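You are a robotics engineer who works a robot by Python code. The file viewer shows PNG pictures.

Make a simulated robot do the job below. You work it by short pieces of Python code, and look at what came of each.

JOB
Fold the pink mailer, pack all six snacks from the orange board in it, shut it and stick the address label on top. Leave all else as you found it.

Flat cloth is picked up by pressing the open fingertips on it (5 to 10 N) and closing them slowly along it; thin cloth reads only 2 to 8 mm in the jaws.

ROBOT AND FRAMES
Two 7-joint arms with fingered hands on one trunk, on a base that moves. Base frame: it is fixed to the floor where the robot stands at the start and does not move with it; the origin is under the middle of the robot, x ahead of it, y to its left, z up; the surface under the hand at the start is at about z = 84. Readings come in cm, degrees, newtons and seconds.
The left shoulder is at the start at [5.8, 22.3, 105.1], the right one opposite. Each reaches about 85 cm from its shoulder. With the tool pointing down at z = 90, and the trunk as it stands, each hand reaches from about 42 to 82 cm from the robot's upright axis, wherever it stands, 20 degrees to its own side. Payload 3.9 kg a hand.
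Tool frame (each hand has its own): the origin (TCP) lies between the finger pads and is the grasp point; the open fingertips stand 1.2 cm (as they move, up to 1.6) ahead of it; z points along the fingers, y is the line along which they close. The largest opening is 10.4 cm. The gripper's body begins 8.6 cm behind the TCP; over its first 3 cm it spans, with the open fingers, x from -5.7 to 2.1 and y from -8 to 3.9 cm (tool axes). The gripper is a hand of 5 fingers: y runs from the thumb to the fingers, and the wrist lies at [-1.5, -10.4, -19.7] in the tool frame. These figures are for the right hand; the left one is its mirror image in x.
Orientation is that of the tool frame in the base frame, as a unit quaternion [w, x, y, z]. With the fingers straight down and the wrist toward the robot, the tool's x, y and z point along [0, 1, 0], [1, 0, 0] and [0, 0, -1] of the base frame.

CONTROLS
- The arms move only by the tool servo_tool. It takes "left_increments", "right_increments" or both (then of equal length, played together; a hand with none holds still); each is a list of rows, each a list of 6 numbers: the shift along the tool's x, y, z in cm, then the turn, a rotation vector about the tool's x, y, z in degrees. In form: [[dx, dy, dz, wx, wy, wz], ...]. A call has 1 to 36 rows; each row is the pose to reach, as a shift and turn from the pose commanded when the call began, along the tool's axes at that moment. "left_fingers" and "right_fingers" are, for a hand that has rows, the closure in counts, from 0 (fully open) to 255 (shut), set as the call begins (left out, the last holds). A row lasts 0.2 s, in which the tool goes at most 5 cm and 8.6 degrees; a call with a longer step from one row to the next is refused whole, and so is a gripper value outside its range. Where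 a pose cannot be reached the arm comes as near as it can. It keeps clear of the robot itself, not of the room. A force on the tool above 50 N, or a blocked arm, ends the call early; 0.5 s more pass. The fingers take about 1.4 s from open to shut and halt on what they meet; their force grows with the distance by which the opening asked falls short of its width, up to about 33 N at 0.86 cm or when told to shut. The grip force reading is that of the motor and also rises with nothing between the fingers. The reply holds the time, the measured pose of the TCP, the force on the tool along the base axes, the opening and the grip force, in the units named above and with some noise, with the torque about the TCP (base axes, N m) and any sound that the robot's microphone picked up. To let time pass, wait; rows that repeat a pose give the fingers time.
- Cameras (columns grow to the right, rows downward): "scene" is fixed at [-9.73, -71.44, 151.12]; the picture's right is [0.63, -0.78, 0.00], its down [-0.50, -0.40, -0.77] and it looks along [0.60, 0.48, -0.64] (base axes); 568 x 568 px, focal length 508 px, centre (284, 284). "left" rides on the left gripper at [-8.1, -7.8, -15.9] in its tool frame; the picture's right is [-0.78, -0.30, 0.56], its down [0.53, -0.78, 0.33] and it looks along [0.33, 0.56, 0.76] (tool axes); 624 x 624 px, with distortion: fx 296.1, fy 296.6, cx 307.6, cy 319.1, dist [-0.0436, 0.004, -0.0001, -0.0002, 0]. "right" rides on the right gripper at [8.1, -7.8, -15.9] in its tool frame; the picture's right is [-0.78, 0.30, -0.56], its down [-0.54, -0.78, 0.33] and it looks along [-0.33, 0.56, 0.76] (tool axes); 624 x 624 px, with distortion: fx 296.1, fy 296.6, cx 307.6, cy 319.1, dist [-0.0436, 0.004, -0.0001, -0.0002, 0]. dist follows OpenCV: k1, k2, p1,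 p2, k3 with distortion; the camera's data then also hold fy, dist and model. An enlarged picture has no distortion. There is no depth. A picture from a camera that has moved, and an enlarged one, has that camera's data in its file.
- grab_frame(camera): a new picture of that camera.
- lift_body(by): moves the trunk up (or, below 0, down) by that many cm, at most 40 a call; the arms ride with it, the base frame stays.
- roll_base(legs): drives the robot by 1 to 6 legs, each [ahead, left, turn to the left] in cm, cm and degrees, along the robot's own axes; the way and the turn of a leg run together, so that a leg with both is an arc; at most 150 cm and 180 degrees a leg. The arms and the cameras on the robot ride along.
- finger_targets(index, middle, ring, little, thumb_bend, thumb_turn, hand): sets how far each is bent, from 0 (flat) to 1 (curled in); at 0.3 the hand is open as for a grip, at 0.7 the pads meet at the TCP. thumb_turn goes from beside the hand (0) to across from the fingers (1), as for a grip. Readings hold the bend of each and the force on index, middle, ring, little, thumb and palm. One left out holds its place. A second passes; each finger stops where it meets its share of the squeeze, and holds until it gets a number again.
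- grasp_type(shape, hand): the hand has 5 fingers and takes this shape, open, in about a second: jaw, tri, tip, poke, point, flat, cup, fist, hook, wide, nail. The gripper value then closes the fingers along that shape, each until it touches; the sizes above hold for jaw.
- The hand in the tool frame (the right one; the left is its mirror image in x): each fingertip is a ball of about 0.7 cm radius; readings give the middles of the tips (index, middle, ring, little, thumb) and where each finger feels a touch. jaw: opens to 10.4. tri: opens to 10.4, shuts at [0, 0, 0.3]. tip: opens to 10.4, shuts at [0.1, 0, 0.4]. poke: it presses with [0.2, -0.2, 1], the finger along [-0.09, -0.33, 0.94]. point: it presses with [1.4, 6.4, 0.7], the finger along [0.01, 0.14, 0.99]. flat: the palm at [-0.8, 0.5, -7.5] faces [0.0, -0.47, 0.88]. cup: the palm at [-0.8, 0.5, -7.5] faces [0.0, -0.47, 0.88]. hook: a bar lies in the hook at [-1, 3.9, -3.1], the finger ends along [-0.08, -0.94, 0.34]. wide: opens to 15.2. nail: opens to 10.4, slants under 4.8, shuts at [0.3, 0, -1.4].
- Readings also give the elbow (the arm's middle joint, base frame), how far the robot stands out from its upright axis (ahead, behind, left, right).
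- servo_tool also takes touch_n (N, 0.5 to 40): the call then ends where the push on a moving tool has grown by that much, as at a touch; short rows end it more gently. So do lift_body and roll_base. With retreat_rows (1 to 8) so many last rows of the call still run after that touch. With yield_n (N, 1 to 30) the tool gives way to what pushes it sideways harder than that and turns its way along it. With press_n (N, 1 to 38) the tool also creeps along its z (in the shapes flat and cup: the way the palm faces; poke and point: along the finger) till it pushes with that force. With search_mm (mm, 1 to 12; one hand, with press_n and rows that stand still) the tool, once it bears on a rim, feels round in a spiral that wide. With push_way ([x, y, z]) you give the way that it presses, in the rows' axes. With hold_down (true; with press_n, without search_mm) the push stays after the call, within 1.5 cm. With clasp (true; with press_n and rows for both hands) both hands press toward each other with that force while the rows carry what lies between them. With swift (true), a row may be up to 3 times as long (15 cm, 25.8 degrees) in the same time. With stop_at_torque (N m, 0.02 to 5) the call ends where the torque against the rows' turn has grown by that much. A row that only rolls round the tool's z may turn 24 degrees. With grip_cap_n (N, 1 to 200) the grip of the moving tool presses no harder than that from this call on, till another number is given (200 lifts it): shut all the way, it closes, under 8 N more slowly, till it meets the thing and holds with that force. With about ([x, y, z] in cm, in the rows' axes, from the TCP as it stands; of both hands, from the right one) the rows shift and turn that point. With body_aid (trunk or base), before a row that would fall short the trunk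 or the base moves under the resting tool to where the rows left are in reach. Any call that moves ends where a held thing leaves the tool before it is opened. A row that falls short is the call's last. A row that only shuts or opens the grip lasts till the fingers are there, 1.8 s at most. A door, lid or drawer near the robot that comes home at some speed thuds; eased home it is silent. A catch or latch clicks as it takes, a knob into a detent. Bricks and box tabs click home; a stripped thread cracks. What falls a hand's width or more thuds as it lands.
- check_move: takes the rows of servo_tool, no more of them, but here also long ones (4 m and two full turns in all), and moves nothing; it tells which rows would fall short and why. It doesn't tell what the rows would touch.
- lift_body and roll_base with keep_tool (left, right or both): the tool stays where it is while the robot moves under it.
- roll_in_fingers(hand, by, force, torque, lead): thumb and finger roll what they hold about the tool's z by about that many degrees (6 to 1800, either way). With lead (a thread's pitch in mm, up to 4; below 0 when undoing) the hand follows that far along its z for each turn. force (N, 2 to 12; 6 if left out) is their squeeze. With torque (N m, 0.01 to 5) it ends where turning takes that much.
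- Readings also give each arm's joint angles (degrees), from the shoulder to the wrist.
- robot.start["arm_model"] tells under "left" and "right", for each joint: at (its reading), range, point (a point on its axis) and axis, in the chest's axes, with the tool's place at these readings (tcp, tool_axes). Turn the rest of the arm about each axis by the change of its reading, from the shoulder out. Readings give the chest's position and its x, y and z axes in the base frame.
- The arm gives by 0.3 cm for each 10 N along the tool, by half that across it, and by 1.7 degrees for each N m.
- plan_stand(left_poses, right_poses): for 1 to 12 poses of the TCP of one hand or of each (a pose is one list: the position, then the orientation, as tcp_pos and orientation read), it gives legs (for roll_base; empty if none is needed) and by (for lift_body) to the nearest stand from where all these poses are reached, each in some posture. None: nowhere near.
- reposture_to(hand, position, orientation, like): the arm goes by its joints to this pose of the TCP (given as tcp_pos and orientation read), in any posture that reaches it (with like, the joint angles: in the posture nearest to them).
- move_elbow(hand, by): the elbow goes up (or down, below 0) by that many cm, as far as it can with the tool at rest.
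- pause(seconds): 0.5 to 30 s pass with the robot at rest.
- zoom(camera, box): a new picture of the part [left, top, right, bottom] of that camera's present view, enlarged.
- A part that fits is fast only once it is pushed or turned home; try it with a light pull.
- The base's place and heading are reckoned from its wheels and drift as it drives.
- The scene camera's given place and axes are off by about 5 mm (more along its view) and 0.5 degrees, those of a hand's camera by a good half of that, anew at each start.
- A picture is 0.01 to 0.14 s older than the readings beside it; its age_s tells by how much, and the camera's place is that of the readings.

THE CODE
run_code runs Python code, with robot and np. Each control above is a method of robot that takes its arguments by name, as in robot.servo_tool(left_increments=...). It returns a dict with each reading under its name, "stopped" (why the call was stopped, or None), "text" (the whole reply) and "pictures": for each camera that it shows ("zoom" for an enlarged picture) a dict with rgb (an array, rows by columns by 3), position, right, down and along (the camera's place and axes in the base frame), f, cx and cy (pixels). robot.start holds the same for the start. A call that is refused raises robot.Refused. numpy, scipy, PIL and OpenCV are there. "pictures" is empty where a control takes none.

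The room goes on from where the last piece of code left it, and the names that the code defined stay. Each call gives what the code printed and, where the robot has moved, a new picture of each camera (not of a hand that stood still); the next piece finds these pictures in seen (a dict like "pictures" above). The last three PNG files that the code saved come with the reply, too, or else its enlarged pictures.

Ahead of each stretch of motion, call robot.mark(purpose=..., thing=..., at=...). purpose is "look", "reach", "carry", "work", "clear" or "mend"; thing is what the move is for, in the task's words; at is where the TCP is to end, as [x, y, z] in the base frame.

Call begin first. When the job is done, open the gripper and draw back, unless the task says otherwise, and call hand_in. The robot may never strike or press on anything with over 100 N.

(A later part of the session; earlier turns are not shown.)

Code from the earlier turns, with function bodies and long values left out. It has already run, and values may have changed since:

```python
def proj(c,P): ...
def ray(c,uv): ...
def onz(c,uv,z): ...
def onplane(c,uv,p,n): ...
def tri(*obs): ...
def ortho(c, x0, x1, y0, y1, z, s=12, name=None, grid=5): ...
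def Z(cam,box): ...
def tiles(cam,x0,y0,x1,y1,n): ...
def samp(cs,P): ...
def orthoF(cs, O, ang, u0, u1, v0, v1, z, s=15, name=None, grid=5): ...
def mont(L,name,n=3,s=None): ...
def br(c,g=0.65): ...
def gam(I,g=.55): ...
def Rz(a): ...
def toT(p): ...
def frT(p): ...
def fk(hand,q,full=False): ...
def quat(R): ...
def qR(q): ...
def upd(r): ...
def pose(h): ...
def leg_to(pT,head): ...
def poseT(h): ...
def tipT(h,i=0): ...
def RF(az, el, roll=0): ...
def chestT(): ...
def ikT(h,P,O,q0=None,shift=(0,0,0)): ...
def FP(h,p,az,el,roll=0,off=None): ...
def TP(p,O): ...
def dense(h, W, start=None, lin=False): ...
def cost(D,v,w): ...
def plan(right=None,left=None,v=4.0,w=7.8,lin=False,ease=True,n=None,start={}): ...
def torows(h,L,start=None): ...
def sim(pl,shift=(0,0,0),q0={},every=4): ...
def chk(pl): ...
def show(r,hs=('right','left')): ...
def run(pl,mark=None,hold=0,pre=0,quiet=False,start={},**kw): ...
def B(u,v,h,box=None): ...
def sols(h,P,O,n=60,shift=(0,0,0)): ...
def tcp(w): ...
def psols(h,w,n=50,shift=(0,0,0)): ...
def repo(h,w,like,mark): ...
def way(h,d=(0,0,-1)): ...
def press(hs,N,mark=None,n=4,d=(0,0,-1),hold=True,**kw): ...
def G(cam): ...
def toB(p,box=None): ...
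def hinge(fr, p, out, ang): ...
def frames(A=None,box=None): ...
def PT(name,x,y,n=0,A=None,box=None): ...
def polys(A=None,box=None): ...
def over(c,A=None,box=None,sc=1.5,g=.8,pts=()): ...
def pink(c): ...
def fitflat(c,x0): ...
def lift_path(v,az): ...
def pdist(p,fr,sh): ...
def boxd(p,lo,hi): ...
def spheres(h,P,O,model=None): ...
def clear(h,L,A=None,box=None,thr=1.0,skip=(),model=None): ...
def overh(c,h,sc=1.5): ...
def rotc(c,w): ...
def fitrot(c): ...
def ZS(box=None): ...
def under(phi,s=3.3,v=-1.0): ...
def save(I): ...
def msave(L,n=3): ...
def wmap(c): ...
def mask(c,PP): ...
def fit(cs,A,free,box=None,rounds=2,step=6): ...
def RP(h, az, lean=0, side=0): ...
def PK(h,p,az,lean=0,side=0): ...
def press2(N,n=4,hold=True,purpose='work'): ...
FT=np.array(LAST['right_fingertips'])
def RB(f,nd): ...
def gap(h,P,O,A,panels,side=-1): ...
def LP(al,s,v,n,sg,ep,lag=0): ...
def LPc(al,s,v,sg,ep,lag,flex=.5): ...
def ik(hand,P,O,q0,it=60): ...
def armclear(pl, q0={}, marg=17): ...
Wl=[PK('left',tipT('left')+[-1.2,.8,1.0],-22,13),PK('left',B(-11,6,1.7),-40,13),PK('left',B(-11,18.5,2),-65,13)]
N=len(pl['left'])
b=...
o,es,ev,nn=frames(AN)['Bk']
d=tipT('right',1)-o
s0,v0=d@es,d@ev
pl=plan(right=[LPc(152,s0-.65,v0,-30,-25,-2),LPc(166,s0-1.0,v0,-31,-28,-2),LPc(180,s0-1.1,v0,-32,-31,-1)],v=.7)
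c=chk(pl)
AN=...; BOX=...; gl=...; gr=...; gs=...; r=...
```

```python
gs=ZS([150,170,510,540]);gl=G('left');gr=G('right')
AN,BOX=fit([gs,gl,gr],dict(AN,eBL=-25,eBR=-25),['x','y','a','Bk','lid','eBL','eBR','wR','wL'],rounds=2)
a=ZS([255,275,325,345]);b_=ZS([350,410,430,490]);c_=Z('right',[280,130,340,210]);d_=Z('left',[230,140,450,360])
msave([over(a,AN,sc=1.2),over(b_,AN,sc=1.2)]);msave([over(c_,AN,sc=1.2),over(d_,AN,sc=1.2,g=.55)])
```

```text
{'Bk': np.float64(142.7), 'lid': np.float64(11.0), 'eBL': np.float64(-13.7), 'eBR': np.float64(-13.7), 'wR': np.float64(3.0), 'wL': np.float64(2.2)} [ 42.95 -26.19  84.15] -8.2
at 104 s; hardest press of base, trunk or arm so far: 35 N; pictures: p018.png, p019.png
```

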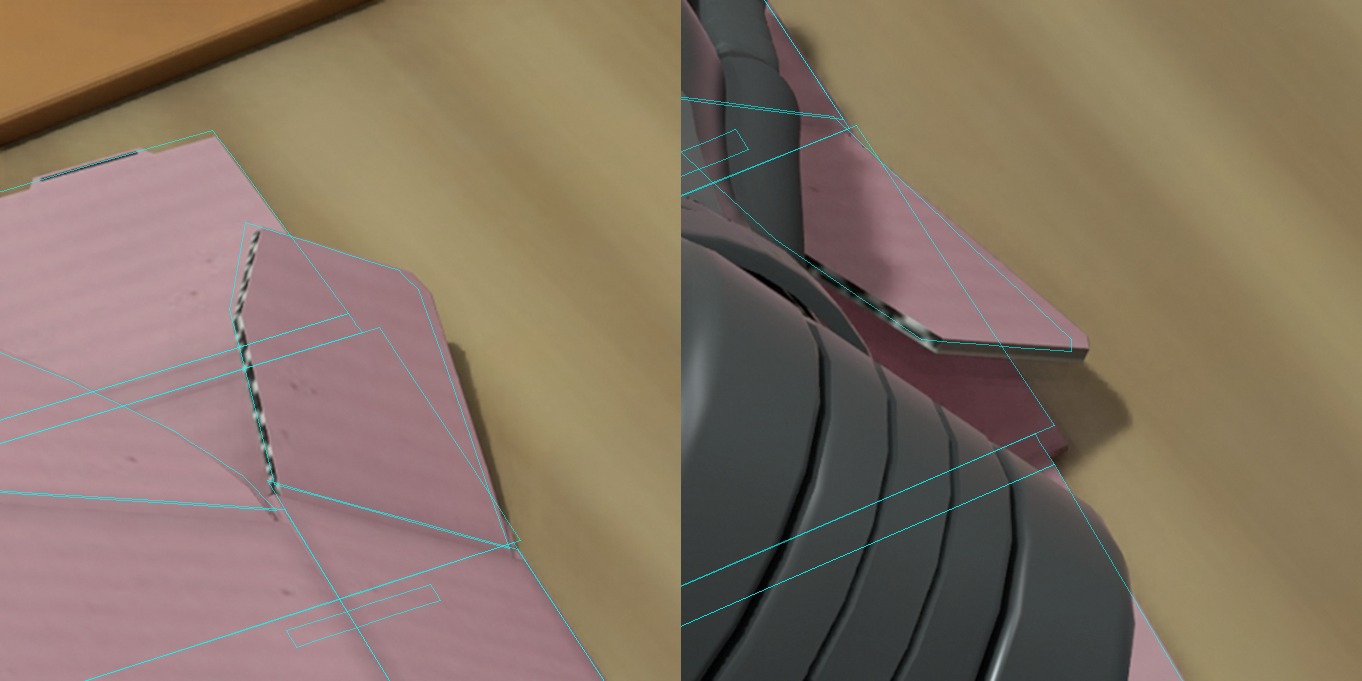

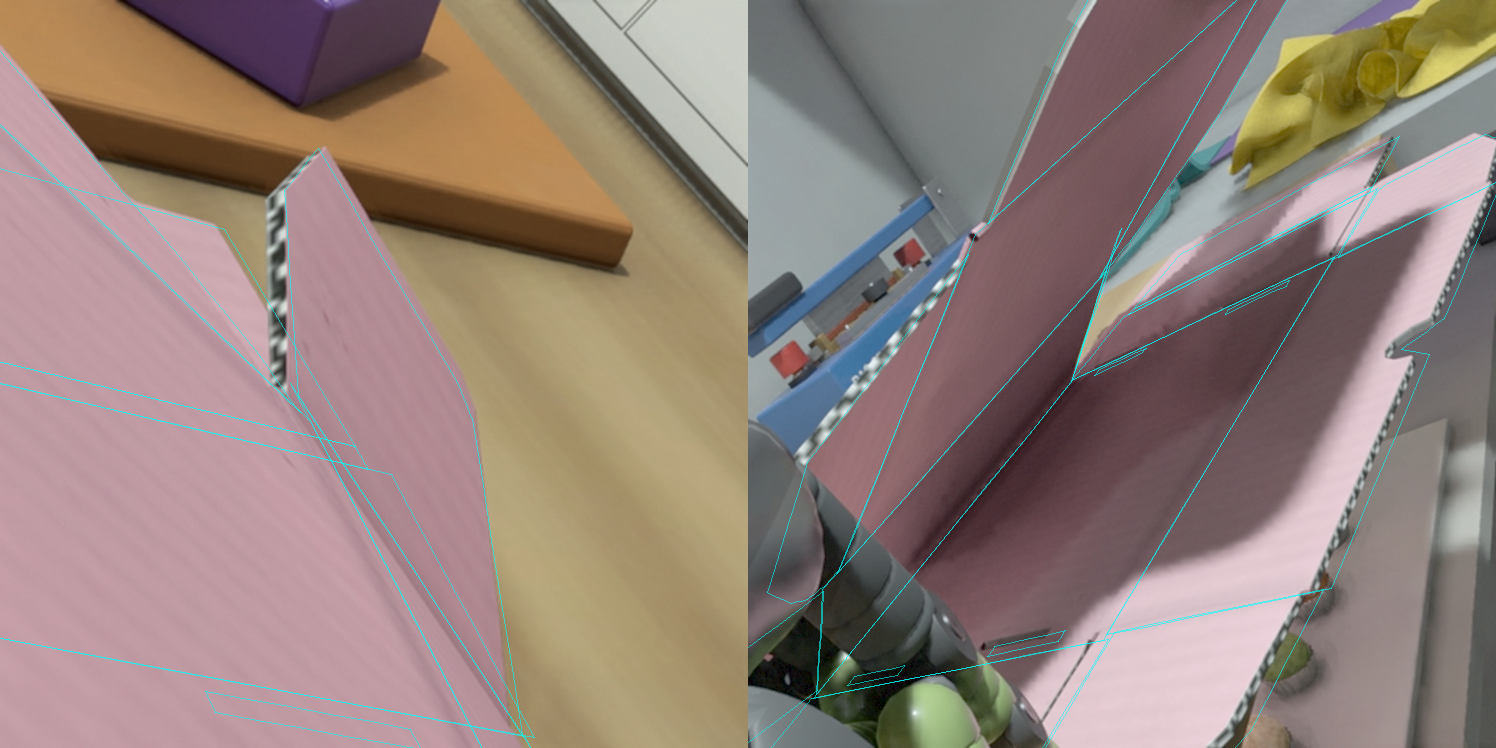

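```python
o,es,ev,nn=frames(AN)['Bk']
for i in range(5):d=tipT('right',i)-o;print(i,np.array([d@es,d@ev,d@nn]))
d=tipT('right',1)-o;s0,v0=d@es,d@ev
pl=plan(right=[LPc(155,5.6,v0,-34,-26,5),LPc(167,5.7,v0,-35,-29,4),LPc(179,5.7,v0,-36,-31,2)],v=.45,ease=False);armclear(pl);c=chk(pl)
print([ (P+O@FT[1]).round(1) for P,O in pl['right']],tipT('right',1))
if 'every row' in c['text']:
    r=run(pl,('work','pink mailer'),hold=3,touch_n=18);print(r['right_fingertips'])
    gs=ZS([150,170,510,540]);gl=G('left');gr=G('right')
    AN,BOX=fit([gs,gl,gr],dict(AN,Bk=160,lid=5,eBL=-25,eBR=-25),['x','y','a','Bk','lid','eBL','eBR'],rounds=2)
    msave([over(gs,AN,sc=1.4),over(gr,AN,sc=1.3)])
```

```text
0 [ 8.1  -3.17 -0.57]
1 [ 5.65 -3.32 -0.92]
2 [ 4.36 -5.01 -1.82]
3 [ 3.67 -8.31 -2.24]
4 [12.92 -5.67  0.31]
155 -1.1 {'wR': (2.2, 'thumb'), 'lid': (0.1, 'tip'), 'Bk': (0.0, 'tip'), 'eBR': (2.5, 'fing')}
167 -1.01 {'wR': (2.6, 'thumb'), 'lid': (0.0, 'tip'), 'Bk': (0.0, 'tip'), 'eBR': (2.8, 'fing')}
179 -0.99 {'wR': (2.9, 'thumb'), 'lid': (0.0, 'tip'), 'Bk': (0.1, 'tip'), 'eBR': (3.1, 'fing')}
right arm gap (8.1, 'cloth', 8, np.float64(0.8)) elbow z [101, 101, 101, 101, 102, 102, 102, 103, 103] q [ 50.  87. -57. 134.  76. -30.   5.] err 0.0
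9 rows: every row is in reach
[array([ 45.5, -29.8,  88.3]), array([ 45.3, -29.8,  88. ]), array([ 45. , -29.8,  87.6]), array([ 44.7, -29.8,  87.2]), array([ 44.5, -29.8,  86.9]), array([ 44.3, -29.7,  86.5]), array([ 44.1, -29.7,  86.1]), array([ 44. , -29.7,  85.7]), array([ 43.9, -29.7,  85.2])] [ 45.61 -29.92  88.3 ]
t 107.6 stopped: stopped in row 10 (right hand): the force on the tool changed by as much as was asked; the commanded pose now lies on the row's line, as far along as the tool got []
right tcpT [ 36.56 -35.51  83.07] indexT [ 41.98 -29.03  88.23] F_T [ 2.56 -0.07 13.8 ] ff [8.5, 5.4, 0.0, 0.0, 0.0, 0.0] gap 0.0 
   q [50.5, 88.7, -55.0, 134.1, 82.7, -26.0, 1.5] elbowT [  5.06 -68.65 104.21]
  | right_touch: [[1.3, 9.31, -1.94], [-0.92, 9.99, -1.21], -, -, -]
  | right joints allow a turn about the tool's z of: [0.0, 0.0]
  | hardest press of base, trunk or arm so far: 35 N
  | stops so far: 1
  | stopped in row 10 (right hand): the force on the tool changed by as much as was asked; the commanded pose now lies on the row's line, as far along as the tool got
[[1.25, 9.53, -2.33], [-1.09, 10.25, -1.51], [-3.22, 9.61, -2.19], [-5.46, 7.55, -3.63], [4.34, 5.52, -4.58]]
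{'Bk': np.float64(152.3), 'lid': np.float64(16.7), 'eBL': np.float64(-32.4), 'eBR': np.float64(-32.3)} [ 41.81 -26.15  84.15] -9.8
at 109 s; hardest press of base, trunk or arm so far: 35 N; pictures: scene, right, p020.png
```

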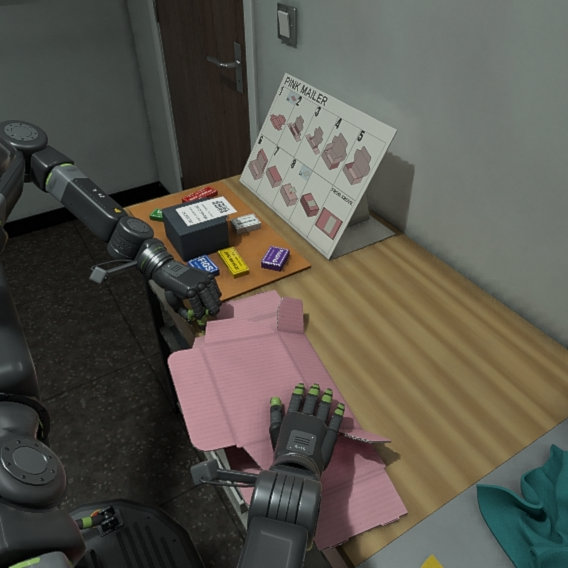

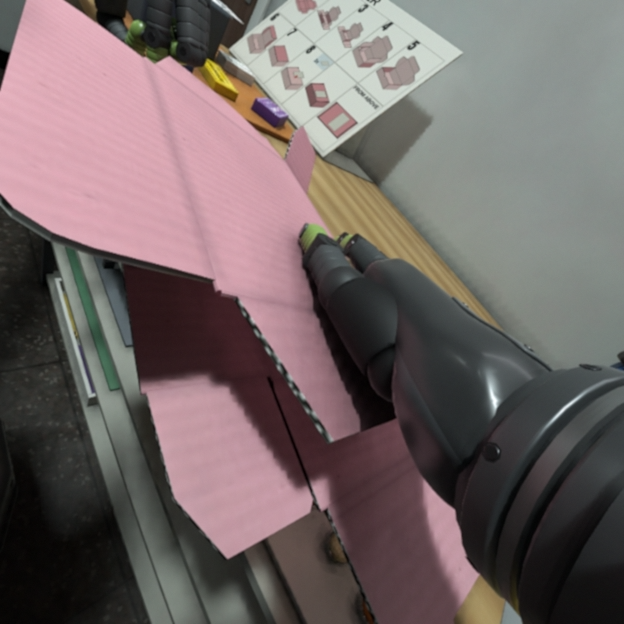

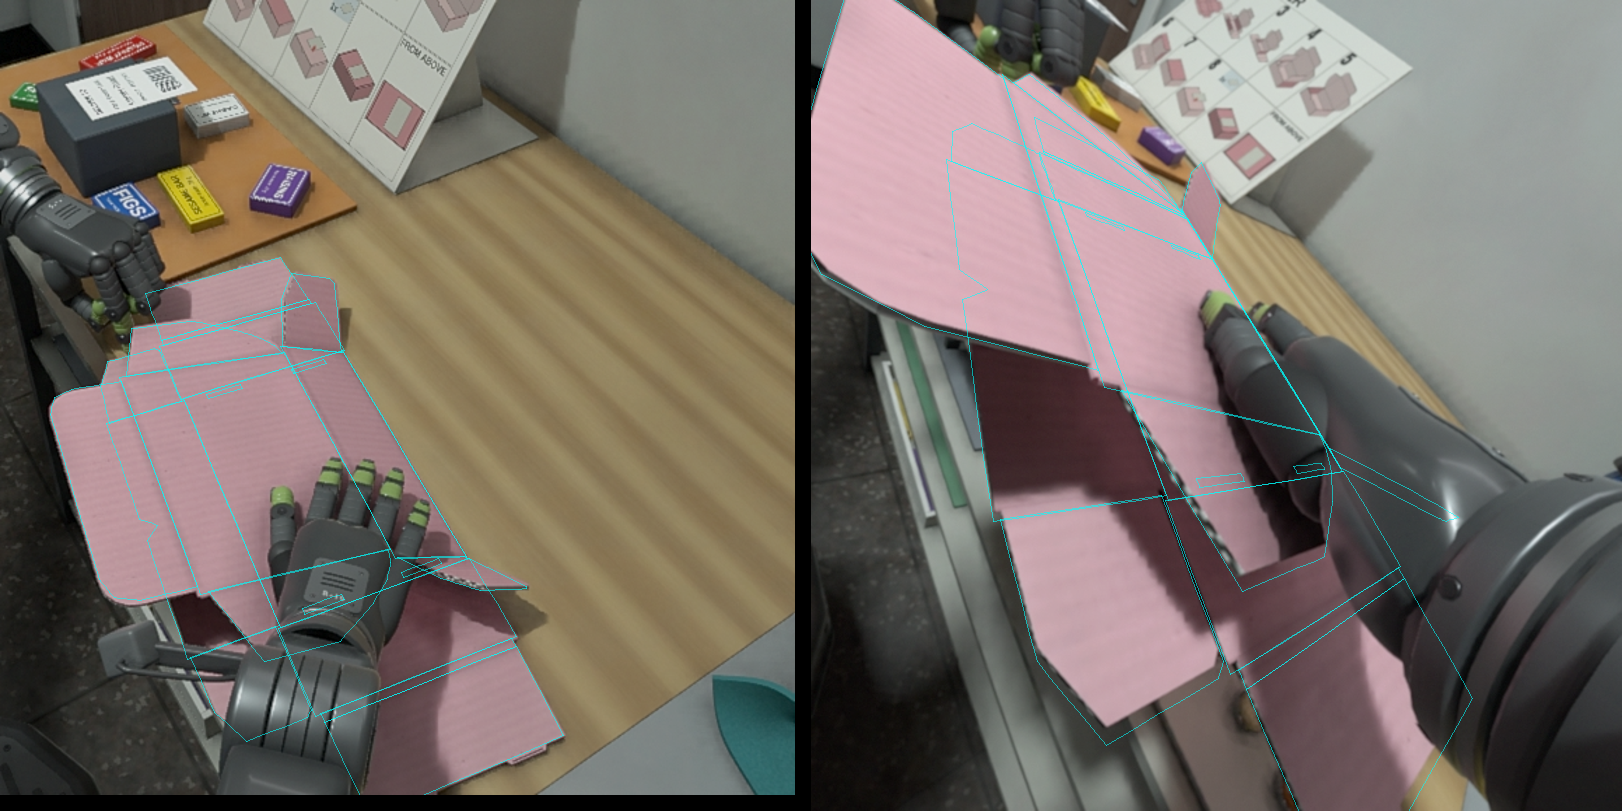

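```python
pl=plan(left=[PK('left',tipT('left')+[2,.8,1.2],-60,11),PK('left',B(-.8,20.6,1.8),-48,8),PK('left',B(-.5,20.6,1.25),-47,8)],v=2.5)
armclear(pl);c=chk(pl);clear('left',pl['left'],AN);clear('left',pl['left'][-1:]*4,[dict(AN,Bk=a,lid=7,eBL=e) for a,e in((140,-20),(120,-15),(100,-15),(75,-15))],thr=2)
if 'every row' in c['text']:
    r=run(pl,('reach','pink mailer'));show(r,('right',))
    r=press(('left',),20,('work','pink mailer'),n=5)
    for k in range(2):
        r=upd(robot.pause(seconds=5));print(r['time'],toT(r['right_mean force']),r['right_finger forces'],toT(r['left_mean force']))
```

```text
left arm gap (6.0, 'disp', 5, np.float64(1.0)) elbow z [108, 109, 109, 109, 108, 108] q [ 112.   58. -119.  126.   19.  -17.   76.] err 0.0
6 rows: every row is in reach
left clear<1: {'tip/rL': (0.4, 5), 'tip/table': (0.7, 5)}
left clear<2: {'tip/rL': (0.4, 0), 'tip/table': (0.7, 3), 'thumb/rL': (1.7, 3), 'thumb/table': (1.9, 0)}
t 111.0 stopped: None []
left tcpT [45.07 -5.4  85.55] indexT [45.02 -5.6  85.3 ] F_T [-0.    0.32  0.3 ] ff [0.0, 0.0, 0.0, 0.0, 0.1, 0.0] gap 0.0 
   q [110.9, 57.7, -118.1, 125.3, 19.4, -17.0, 75.3] elbowT [ 21.65  35.46 107.85]
  | right_touch: [[1.19, 9.5, -2.06], -, -, -, -]
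  | left joints allow a turn about the tool's z of: [310.0, -130.0]
  | hardest press of base, trunk or arm so far: 35 N
  | stops so far: 1
t 111.0 stopped: None []
right tcpT [ 36.39 -35.51  82.88] indexT [ 41.95 -28.93  88.18] F_T [-1.25 -1.59  9.3 ] ff [8.2, 0.0, 0.0, 0.1, 0.0, 0.1] gap 0.0 
   q [50.5, 88.5, -55.1, 134.3, 81.9, -26.9, 2.2] elbowT [  5.26 -68.74 104.05]
  | right_touch: [[1.19, 9.5, -2.06], -, -, -, -]
  | left joints allow a turn about the tool's z of: [310.0, -130.0]
  | hardest press of base, trunk or arm so far: 35 N
  | stops so far: 1
t 112.5 stopped: None []
left tcpT [44.99 -5.66 84.99] indexT [45.04 -5.93 84.82] F_T [-1.95  2.29 19.3 ] ff [19.0, 0.0, 0.0, 0.0, 0.0, 0.0] gap 0.0 
   q [107.2, 58.3, -115.7, 125.0, 16.6, -16.9, 75.6] elbowT [ 21.54  35.42 106.7 ]
  | left_mean force: [-1.11, 1.61, 12.67]
  | left_touch: [[-0.12, 0.19, 0.94], -, -, -, -]
  | right_mean force: [0.5, 0.1, 7.99]
  | right_touch: [[1.22, 9.38, -2.02], -, -, -, -]
  | left joints allow a turn about the tool's z of: [300.0, -130.0]
  | hardest press of base, trunk or arm so far: 35 N
  | stops so far: 1
117.8 [0.72 0.42 6.21] [5.2, 0.0, 0.1, 0.1, 0.0, 0.1] [-2.25  2.22 19.68]
122.8 [ 0.6  -0.12  4.99] [5.0, 0.0, 0.0, 0.0, 0.1, 0.0] [-4.58  4.88 19.57]
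at 123 s; hardest press of base, trunk or arm so far: 35 N; pictures: scene, right, left
```

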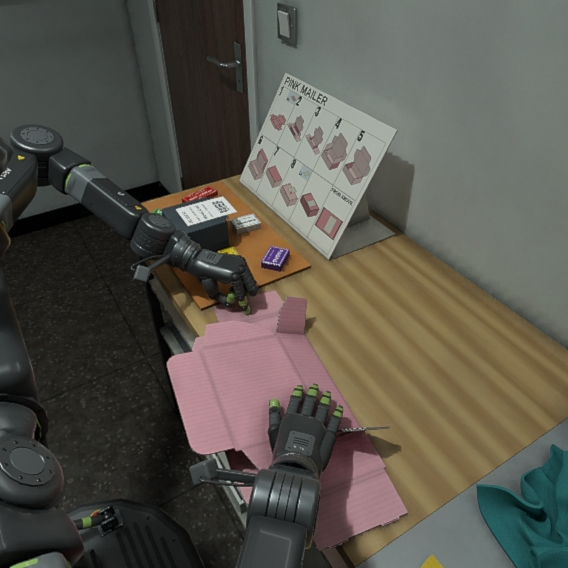

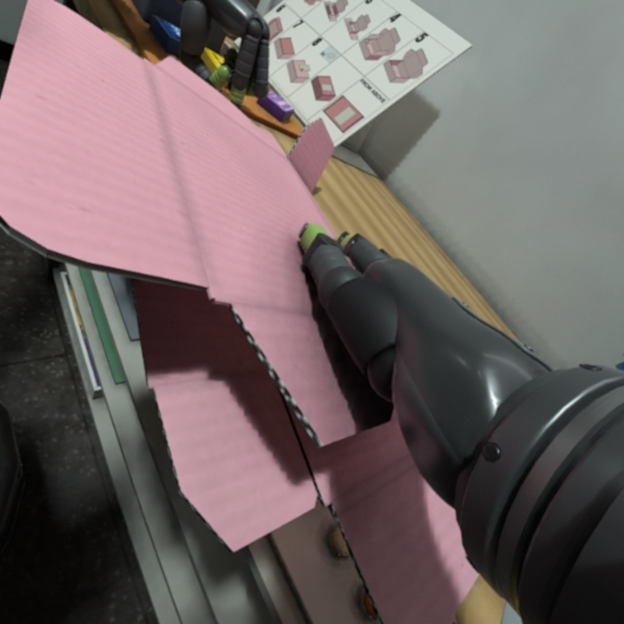

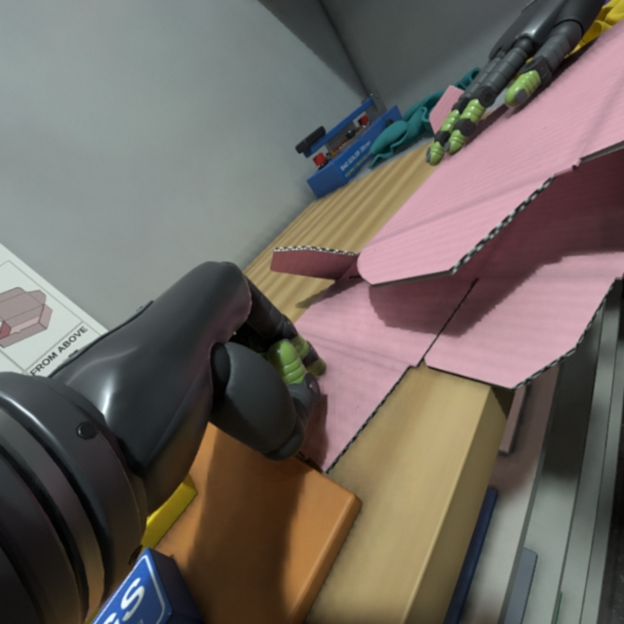

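```python
gs=ZS([150,230,470,550]);gl=G('left');gr=G('right')
AN,BOX=fit([gs,gl,gr],dict(AN,Bk=156,lid=12,eBL=-42,eBR=-42),['x','y','a','Bk','lid','eBL','eBR'],rounds=2)
msave([over(gs,AN,sc=1.4),over(gl,AN,sc=1.3)])
o,es,ev,nn=frames(AN)['Bk']
for i in range(5):d=tipT('right',i)-o;print(i,np.array([d@es,d@ev,d@nn]))
```

```text
{'Bk': np.float64(156.5), 'lid': np.float64(13.8), 'eBL': np.float64(-50.5), 'eBR': np.float64(-38.7)} [ 41.93 -26.14  84.15] -10.5
0 [ 7.59 -2.94 -0.63]
1 [ 5.18 -3.36 -1.35]
2 [ 4.02 -5.22 -1.83]
3 [ 3.79 -8.63 -2.37]
4 [12.57 -4.93  0.12]
at 123 s; hardest press of base, trunk or arm so far: 35 N; pictures: p021.png
```

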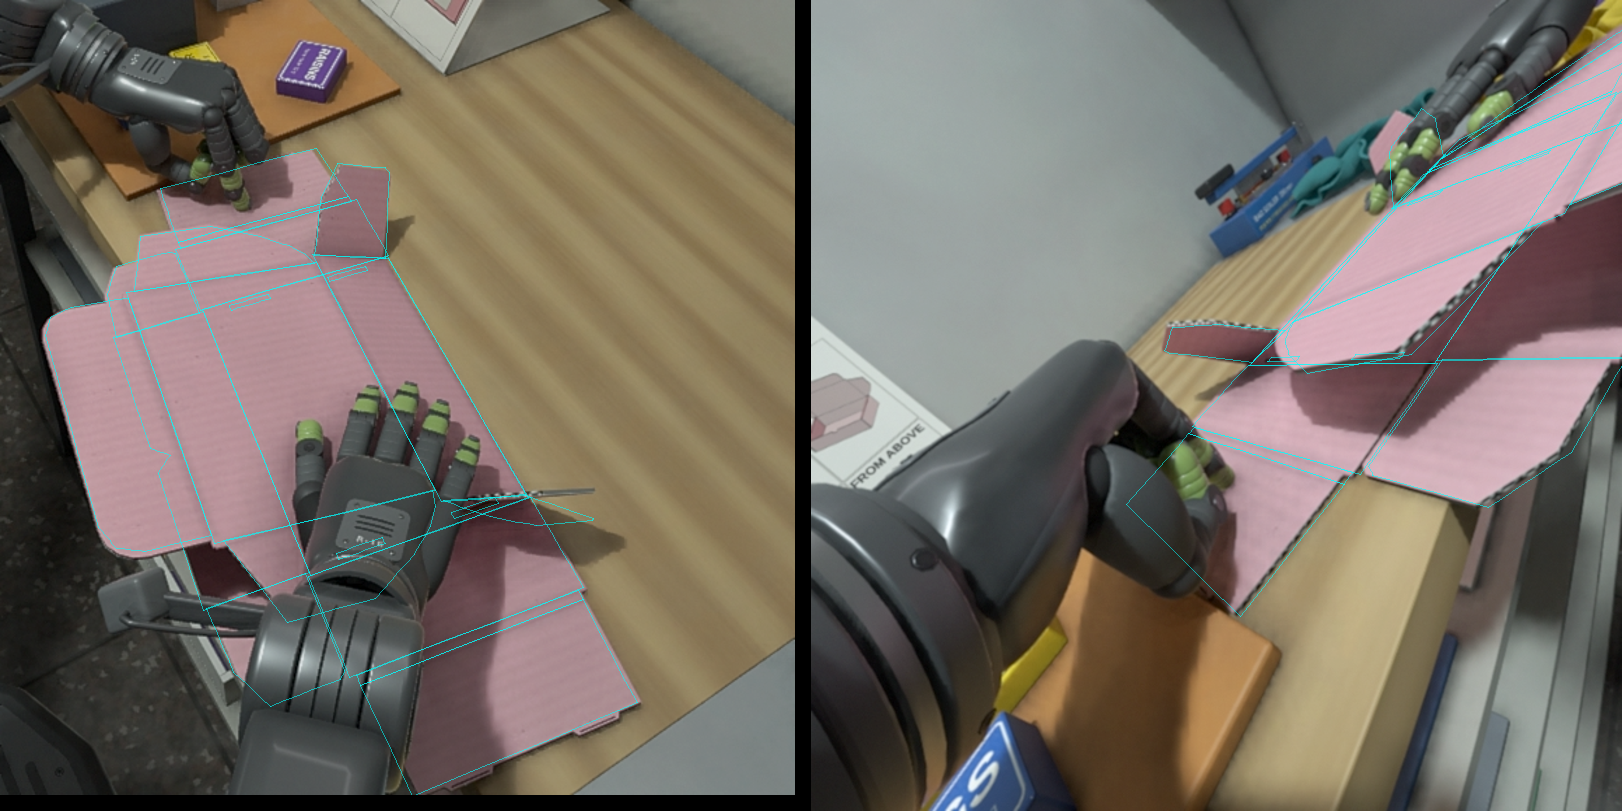

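```python
P,O=poseT('right');dv=Rz(BOX['a'])@np.array([1.3,0,0])
rows=[list(O.T@dv*min(1,(k+1)/8))+[0,0,0] for k in range(36)]
robot.mark(purpose='work',thing='pink mailer',at=[float(x) for x in frT(P+dv-[0,0,1.2])])
r=upd(robot.servo_tool(right_increments=[[float(x) for x in q] for q in rows],press_n=11,push_way=way('right')));show(r)
gs=ZS([150,230,470,550]);gl=G('left');gr=G('right')
AN,BOX=fit([gs,gl,gr],dict(AN,Bk=163,lid=10,eBL=-62,eBR=-62),['x','y','a','Bk','lid','eBL'],rounds=2)
msave([over(gs,AN,sc=1.4),over(gl,AN,sc=1.3)])
o,es,ev,nn=frames(AN)['Bk']
for i in range(5):d=tipT('right',i)-o;print(i,np.array([d@es,d@ev,d@nn]))
```

```text
t 130.6 stopped: None []
right tcpT [ 37.5  -35.59  82.49] indexT [ 42.94 -29.17  87.59] F_T [-0.89  3.5  12.3 ] ff [8.6, 0.0, 0.0, 3.3, 0.2, 0.0] gap 0.0 
   q [50.5, 86.0, -54.8, 131.6, 82.9, -27.9, -0.6] elbowT [  6.01 -68.56 102.85]
left tcpT [44.97 -5.49 84.84] indexT [45.11 -5.96 84.61] F_T [-3.57  3.   19.  ] ff [18.9, 0.1, 0.0, 0.1, 0.1, 0.0] gap 0.0 
   q [107.0, 58.3, -115.6, 124.9, 16.5, -16.8, 75.5] elbowT [ 21.74  35.64 106.49]
  | left_mean force: [-2.91, 4.5, 18.98]
  | left_touch: [[-0.07, 0.25, 0.83], -, -, -, -]
  | right_mean force: [-1.63, 2.98, 11.46]
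  | right_touch: [[1.15, 9.33, -1.9], -, -, [-5.54, 3.52, -6.24], -]
  | right joints allow a turn about the tool's z of: [0.0, -200.0]
  | hardest press of base, trunk or arm so far: 35 N
  | stops so far: 1
{'Bk': np.float64(157.5), 'lid': np.float64(9.9), 'eBL': np.float64(-58.2)} [ 42.05 -26.12  84.15] -10.3
0 [ 6.56 -2.84 -1.  ]
1 [ 4.31 -3.12 -1.76]
2 [ 3.13 -4.97 -2.23]
3 [ 2.82 -8.42 -2.49]
4 [11.61 -4.63 -0.32]
at 131 s; hardest press of base, trunk or arm so far: 35 N; pictures: scene, right, p022.png
```

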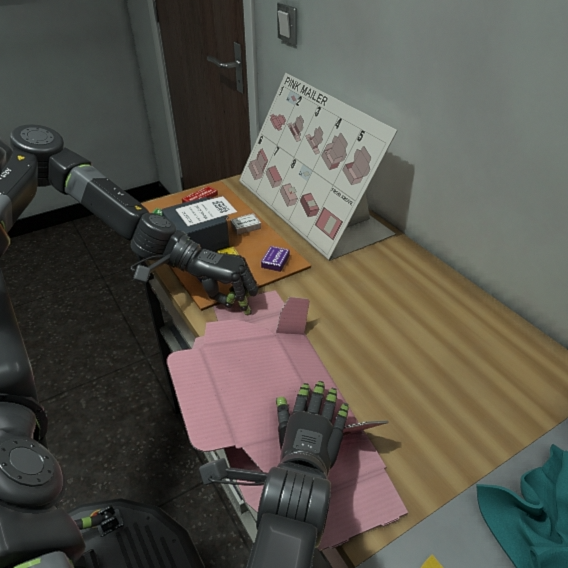

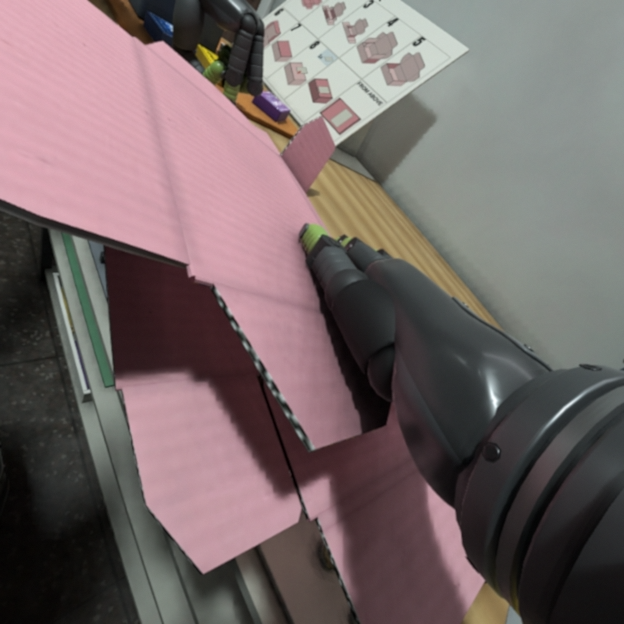

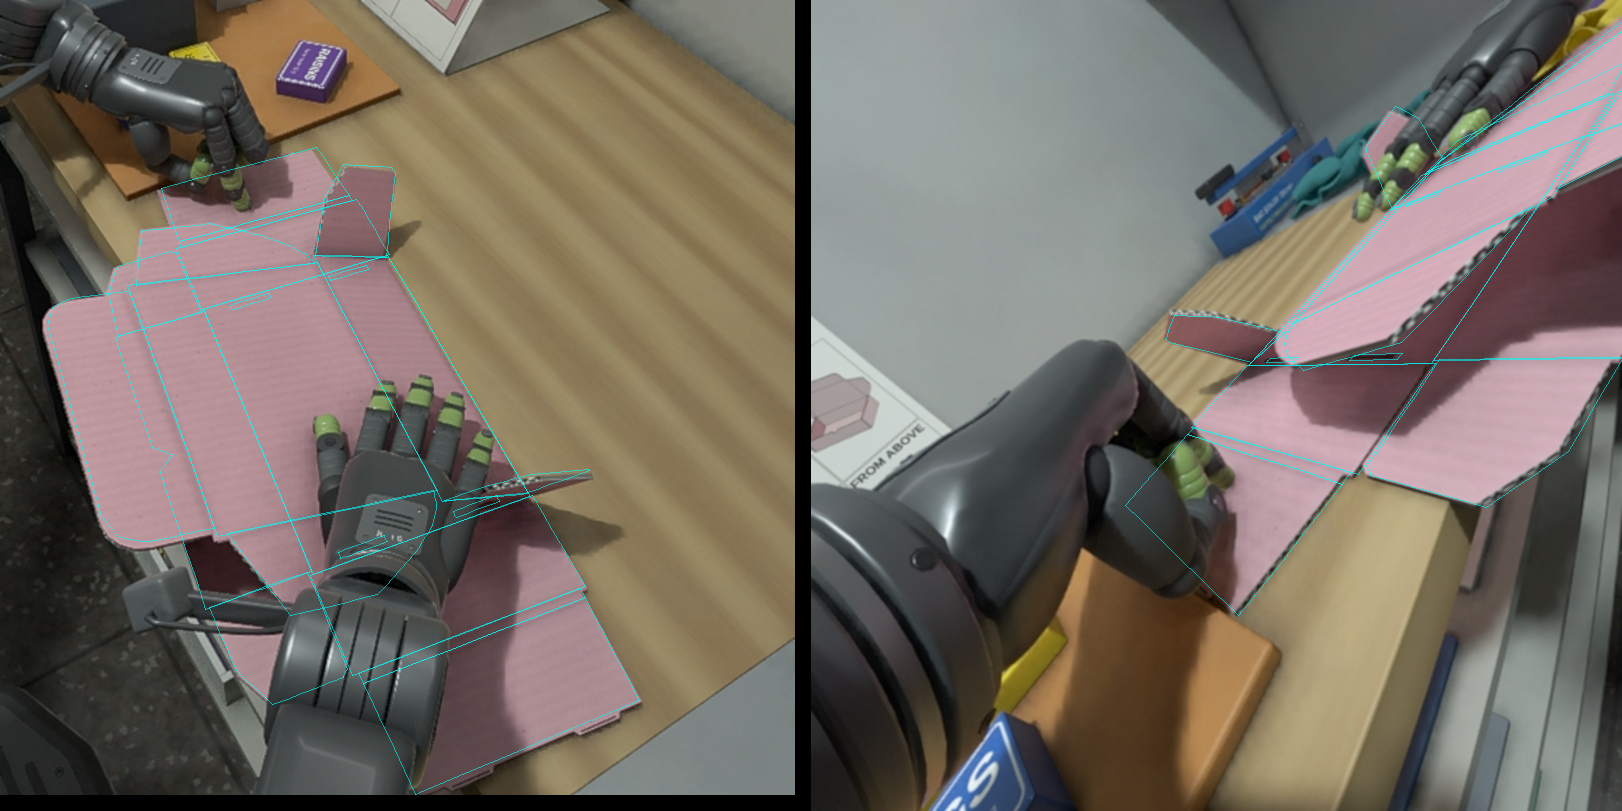

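```python
W=[LP(150,6,-3,-1.7,-36,-29,0),LP(135,7.3,-3,-1.6,-35,-22,4),LP(112,8,-3.6,-1.9,-32,-13,9),LP(90,9,-5.5,-2.8,-28,-4,12),LP(70,9.5,-8,-4.2,-24,5,12)]
pl=plan(right=W,v=1.6);armclear(pl);c=chk(pl)
for w,a in zip(W,(150,135,112,90,78)):clear('right',[tcp(w)],{'Bk':a,'lid':4,'eBR':-40},skip=('lid','Bk'),thr=.8)
if 'every row' in c['text']:
    r=run(pl,('clear','pink mailer'),hold=2);show(r,('left',))
    gs=ZS([170,130,530,540]);gl=G('left');gr=G('right')
    AN,BOX=fit([gs,gl,gr],{'Bk':78,'lid':3,'eBL':-25,'eBR':-25},['x','y','a','Bk','lid','eBL','eBR'],rounds=2)
    msave([over(gs,AN,sc=1.4),over(gl,AN,sc=1.3)])
```

```text
right arm gap (5.8, 'cloth', 16, np.float64(0.0)) elbow z [102, 102, 101, 100, 100, 100, 100, 99, 99, 99, 98, 98, 98, 98, 98, 98, 98] q [ 74.  58. -51.  72. 141. -88.  47.] err 0.0
17 rows: every row is in reach
right clear<0.8: {}
right clear<0.8: {}
right clear<0.8: {}
right clear<0.8: {'tip/wR': (0.4, 0), 'tip/eBR': (0.6, 0)}
right clear<0.8: {'tip/eBR': (0.6, 0), 'fing/eBR': (0.6, 0)}
t 135.4 stopped: None []
right tcpT [ 47.86 -39.35  98.01] indexT [ 56.   -37.22  92.5 ] F_T [-1.79 -0.93  0.4 ] ff [0.0, 0.0, 0.0, 0.0, 0.0, 0.0] gap 0.0 
   q [73.2, 56.8, -50.0, 70.0, 138.9, -89.0, 48.0] elbowT [ 20.09 -62.28  97.92]
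  | left_mean force: [-3.71, 6.24, 20.33]
  | left_touch: [[-0.09, 0.28, 0.9], -, -, -, -]
  | right_mean force: [-0.07, 0.12, 0.0]
  | right joints allow a turn about the tool's z of: [50.0, -120.0]
  | hardest press of base, trunk or arm so far: 35 N
  | stops so far: 1
t 135.4 stopped: None []
left tcpT [45.01 -5.53 84.84] indexT [45.15 -6.   84.61] F_T [-5.71  5.22 20.1 ] ff [20.4, 0.1, 0.0, 0.1, 0.1, 0.0] gap 0.0 
   q [106.8, 58.4, -115.6, 125.0, 16.3, -16.7, 75.5] elbowT [ 21.62  35.54 106.58]
  | left_mean force: [-3.71, 6.24, 20.33]
  | left_touch: [[-0.09, 0.28, 0.9], -, -, -, -]
  | right_mean force: [-0.07, 0.12, 0.0]
  | right joints allow a turn about the tool's z of: [50.0, -120.0]
  | hardest press of base, trunk or arm so far: 35 N
  | stops so far: 1
{'Bk': np.float64(97.8), 'lid': np.float64(9.4), 'eBL': np.float64(-30.1), 'eBR': np.float64(-33.9)} [ 42.07 -26.12  84.15] -11.0
at 135 s; hardest press of base, trunk or arm so far: 35 N; pictures: scene, right, p023.png
```

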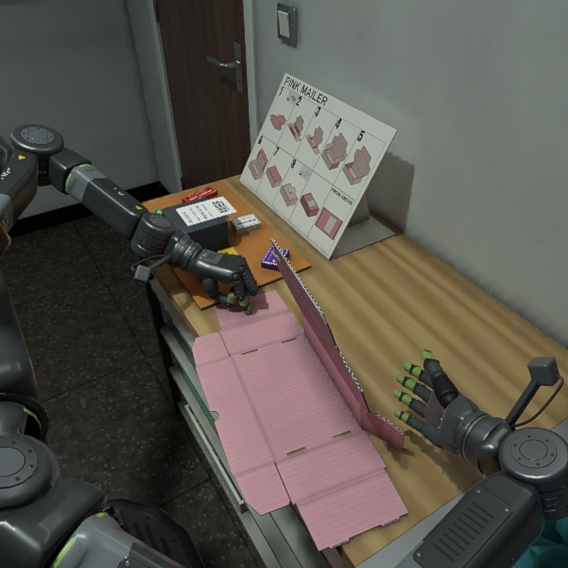

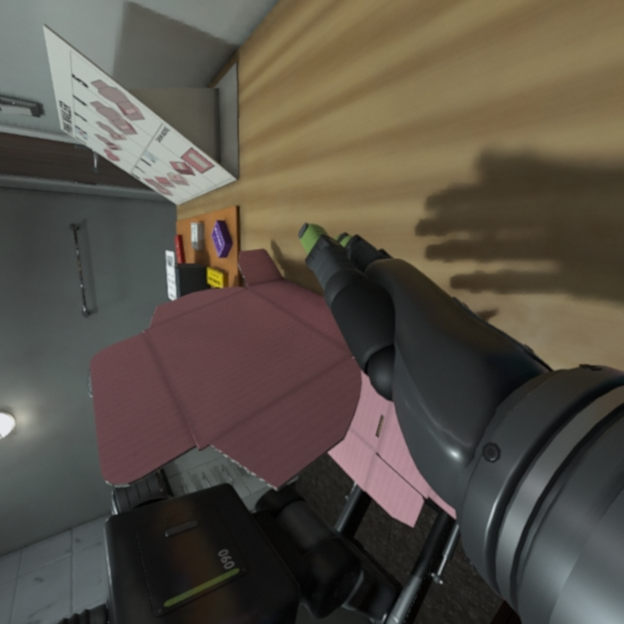

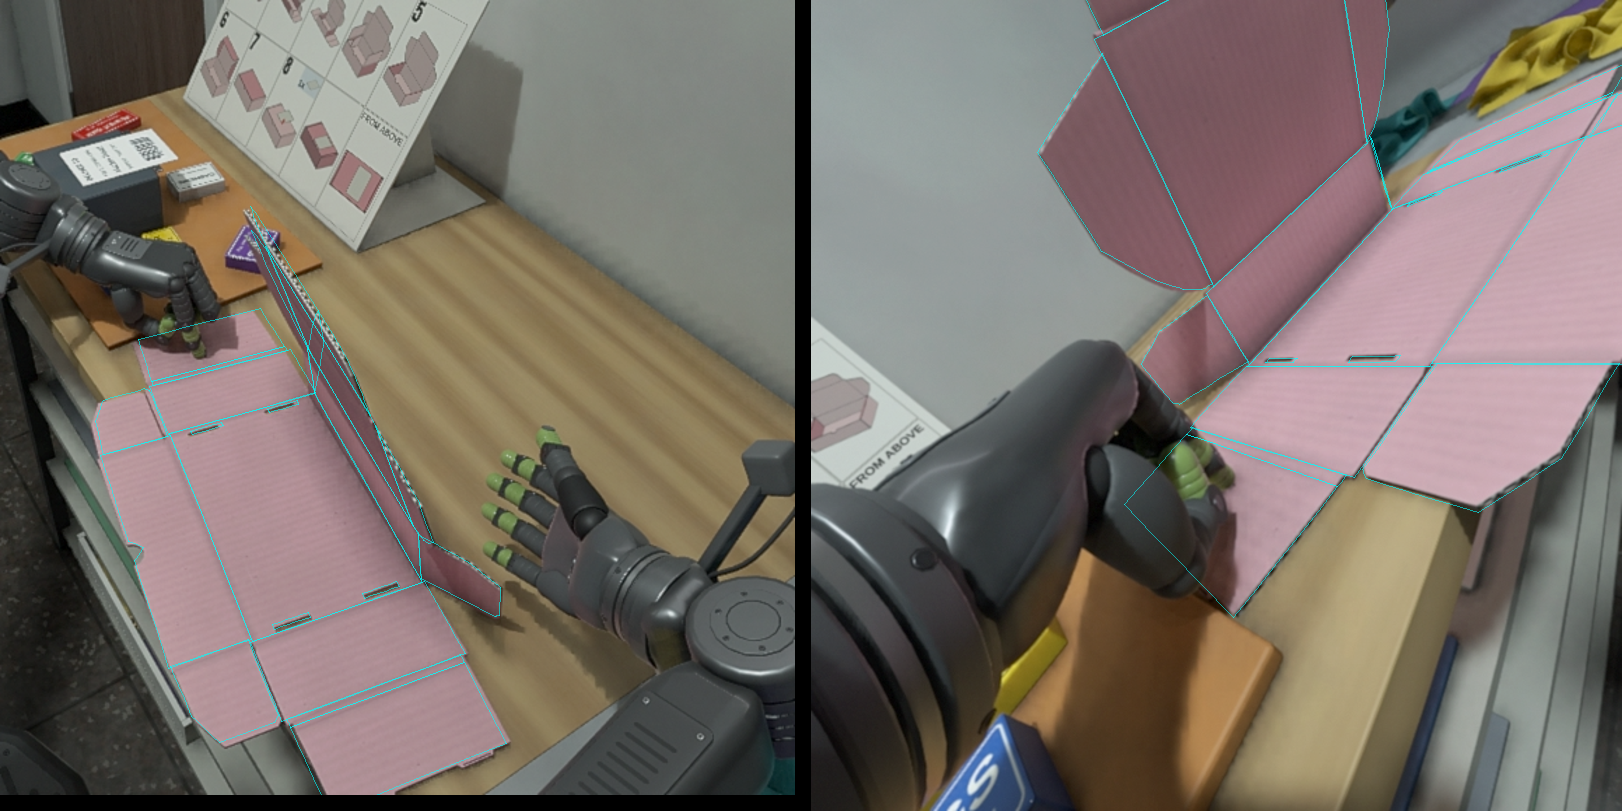

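```python
def touchp(h,A,pn,x,y,O,ref,side=-1,extra=0,verbose=True):
    # hand with axes O, its point ref over (x,y) of the panel, shifted along the normal till it just touches
    p=PT(pn,x,y,0,A);nn=frames(A)[pn][3];g=gap(h,p-O@ref,O,A,(pn,),side)[pn]
    if verbose:print(pn,A.get(pn),'by',g[1],'off %.2f'%g[0],end='; ')
    return (p-side*nn*(g[0]+extra),O,ref)
def RFb(az,el,roll=0): return RF(az+BOX['a'],el,roll)
def earR(th,r,hh,az,el,roll,extra=0):
    A=dict(AN,eBR=th,Bk=97 if th<20 else 92.5)
    return touchp('right',A,'eBR',r,hh,RFb(az,el,roll),FT[1],extra=extra),A
spec=[(-33,4.6,3.7,103,36,50,-1.0),(-15,4.6,3.7,103,36,48),(20,4.5,3.6,100,37,42),(55,4.3,3.5,92,39,32),(90,4.0,3.3,72,44,18),(122,3.8,3.0,50,50,6),(152,3.6,2.8,30,55,0)]
WA=[earR(*s) for s in spec];print()
for w,A in WA:clear('right',[tcp(w)],A,thr=.8,skip=('eBR',))
pl=plan(right=[w for w,A in WA],v=2.0);armclear(pl);c=chk(pl);clear('right',pl['right'][:8],AN,thr=.8)
```

```text
eBR -33 by tip off -2.68; eBR -15 by tip off -2.76; eBR 20 by tip off -2.51; eBR 55 by tip off -1.61; eBR 90 by tip off -0.85; eBR 122 by tip off -0.85; eBR 152 by tip off -0.85; 
right clear<0.8: {}
right clear<0.8: {}
right clear<0.8: {}
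right clear<0.8: {}
right clear<0.8: {}
right clear<0.8: {}
right clear<0.8: {}
right arm gap (5.2, 'cloth', 2, np.float64(0.0)) elbow z [97, 97, 97, 98, 99, 100, 101, 102, 102, 102, 102, 102, 102, 102, 103, 104, 104, 105, 105, 105, 104, 104, 103] q [ 89.  75. -72. 138.  75. -78.  44.] err 0.0
23 rows: every row is in reach
right clear<0.8: {}
at 135 s; hardest press of base, trunk or arm so far: 35 N; pictures: scene
```

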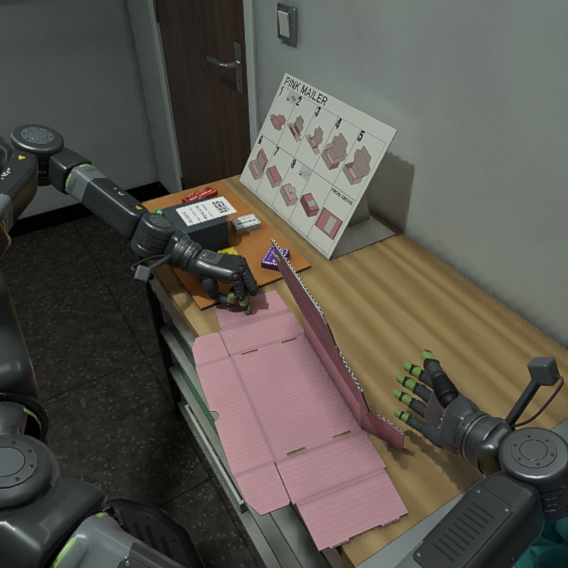

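```python
def earR(th,r,hh,az,el,roll,bk,extra=0):
    A=dict(AN,eBR=th,Bk=bk)
    return touchp('right',A,'eBR',r,hh,RFb(az,el,roll),FT[1],extra=extra),A
spec=[(-33,4.6,3.0,103,36,38,98,-1.0),(-15,4.6,2.9,103,36,36,100),(20,4.5,2.9,100,37,32,98),(55,4.3,2.9,92,39,26,93),(90,4.1,2.8,72,44,16,92),(122,4.0,2.7,50,50,6,88),(152,3.9,2.6,30,55,0,82)]
WA=[earR(*s) for s in spec];print()
for w,A in WA:clear('right',[tcp(w)],A,thr=.8,skip=('eBR',))
pl=plan(right=[w for w,A in WA],v=2.0);armclear(pl);c=chk(pl);clear('right',pl['right'][:8],AN,thr=.8)
if 'every row' in c['text']:
    r=run(pl,('work','pink mailer'),hold=2);show(r,('left',))
    gs=ZS([170,170,490,540]);gl=G('left');gr=G('right')
    AN,BOX=fit([gs,gl,gr],dict(AN,Bk=86,eBR=148),['x','y','a','Bk','lid'],rounds=1)
    msave([over(gs,AN,sc=1.4),over(gr,AN,sc=1.3)]);save(over(Z('left',[300,60,500,260]),AN,sc=1.2))
```

```text
eBR -33 by tip off -2.96; eBR -15 by tip off -2.91; eBR 20 by tip off -2.39; eBR 55 by tip off -1.50; eBR 90 by tip off -0.85; eBR 122 by tip off -0.85; eBR 152 by tip off -0.85; 
right clear<0.8: {}
right clear<0.8: {}
right clear<0.8: {}
right clear<0.8: {}
right clear<0.8: {}
right clear<0.8: {}
right clear<0.8: {}
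right arm gap (5.1, 'cloth', 2, np.float64(0.0)) elbow z [97, 97, 97, 97, 99, 100, 100, 101, 101, 101, 101, 101, 101, 101, 101, 102, 103, 104, 104, 105, 105, 104, 104, 103, 103] q [ 87.  74. -69. 137.  75. -79.  44.] err 0.0
25 rows: every row is in reach
right clear<0.8: {}
t 142.1 stopped: None []
right tcpT [ 34.79 -37.07  86.97] indexT [ 43.86 -32.73  87.78] F_T [ 0.22 -0.35 -0.5 ] ff [0.0, 0.0, 0.1, 0.0, 0.9, 0.0] gap 0.0 
   q [62.6, 67.2, -41.0, 137.3, 72.3, -89.5, 42.3] elbowT [ 14.56 -65.5   98.06]
  | left_mean force: [-1.21, -4.15, 20.71]
  | left_touch: [[-0.04, 0.41, 0.84], -, -, -, -]
  | right_mean force: [0.61, -0.33, 0.46]
  | right_touch: [-, -, -, -, [4.59, 5.91, -3.86]]
  | right joints allow a turn about the tool's z of: [120.0, -220.0]
  | hardest press of base, trunk or arm so far: 35 N
  | stops so far: 1
t 142.1 stopped: None []
left tcpT [45.1  -5.87 84.69] indexT [45.35 -6.46 84.55] F_T [ 1.51 -5.61 20.9 ] ff [21.2, 0.0, 0.0, 0.0, 0.0, 0.1] gap 0.0 
   q [105.5, 58.0, -114.6, 124.5, 15.5, -16.8, 75.9] elbowT [ 21.42  35.4  106.41]
  | left_mean force: [-1.21, -4.15, 20.71]
  | left_touch: [[-0.04, 0.41, 0.84], -, -, -, -]
  | right_mean force: [0.61, -0.33, 0.46]
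  | right_touch: [-, -, -, -, [4.59, 5.91, -3.86]]
  | right joints allow a turn about the tool's z of: [120.0, -220.0]
  | hardest press of base, trunk or arm so far: 35 N
  | stops so far: 1
{'Bk': np.float64(130.0), 'lid': np.float64(8.0)} [ 38.35 -25.55  84.15] -22.5
at 142 s; hardest press of base, trunk or arm so far: 35 N; pictures: scene, right, left, p024.png, p025.png
```

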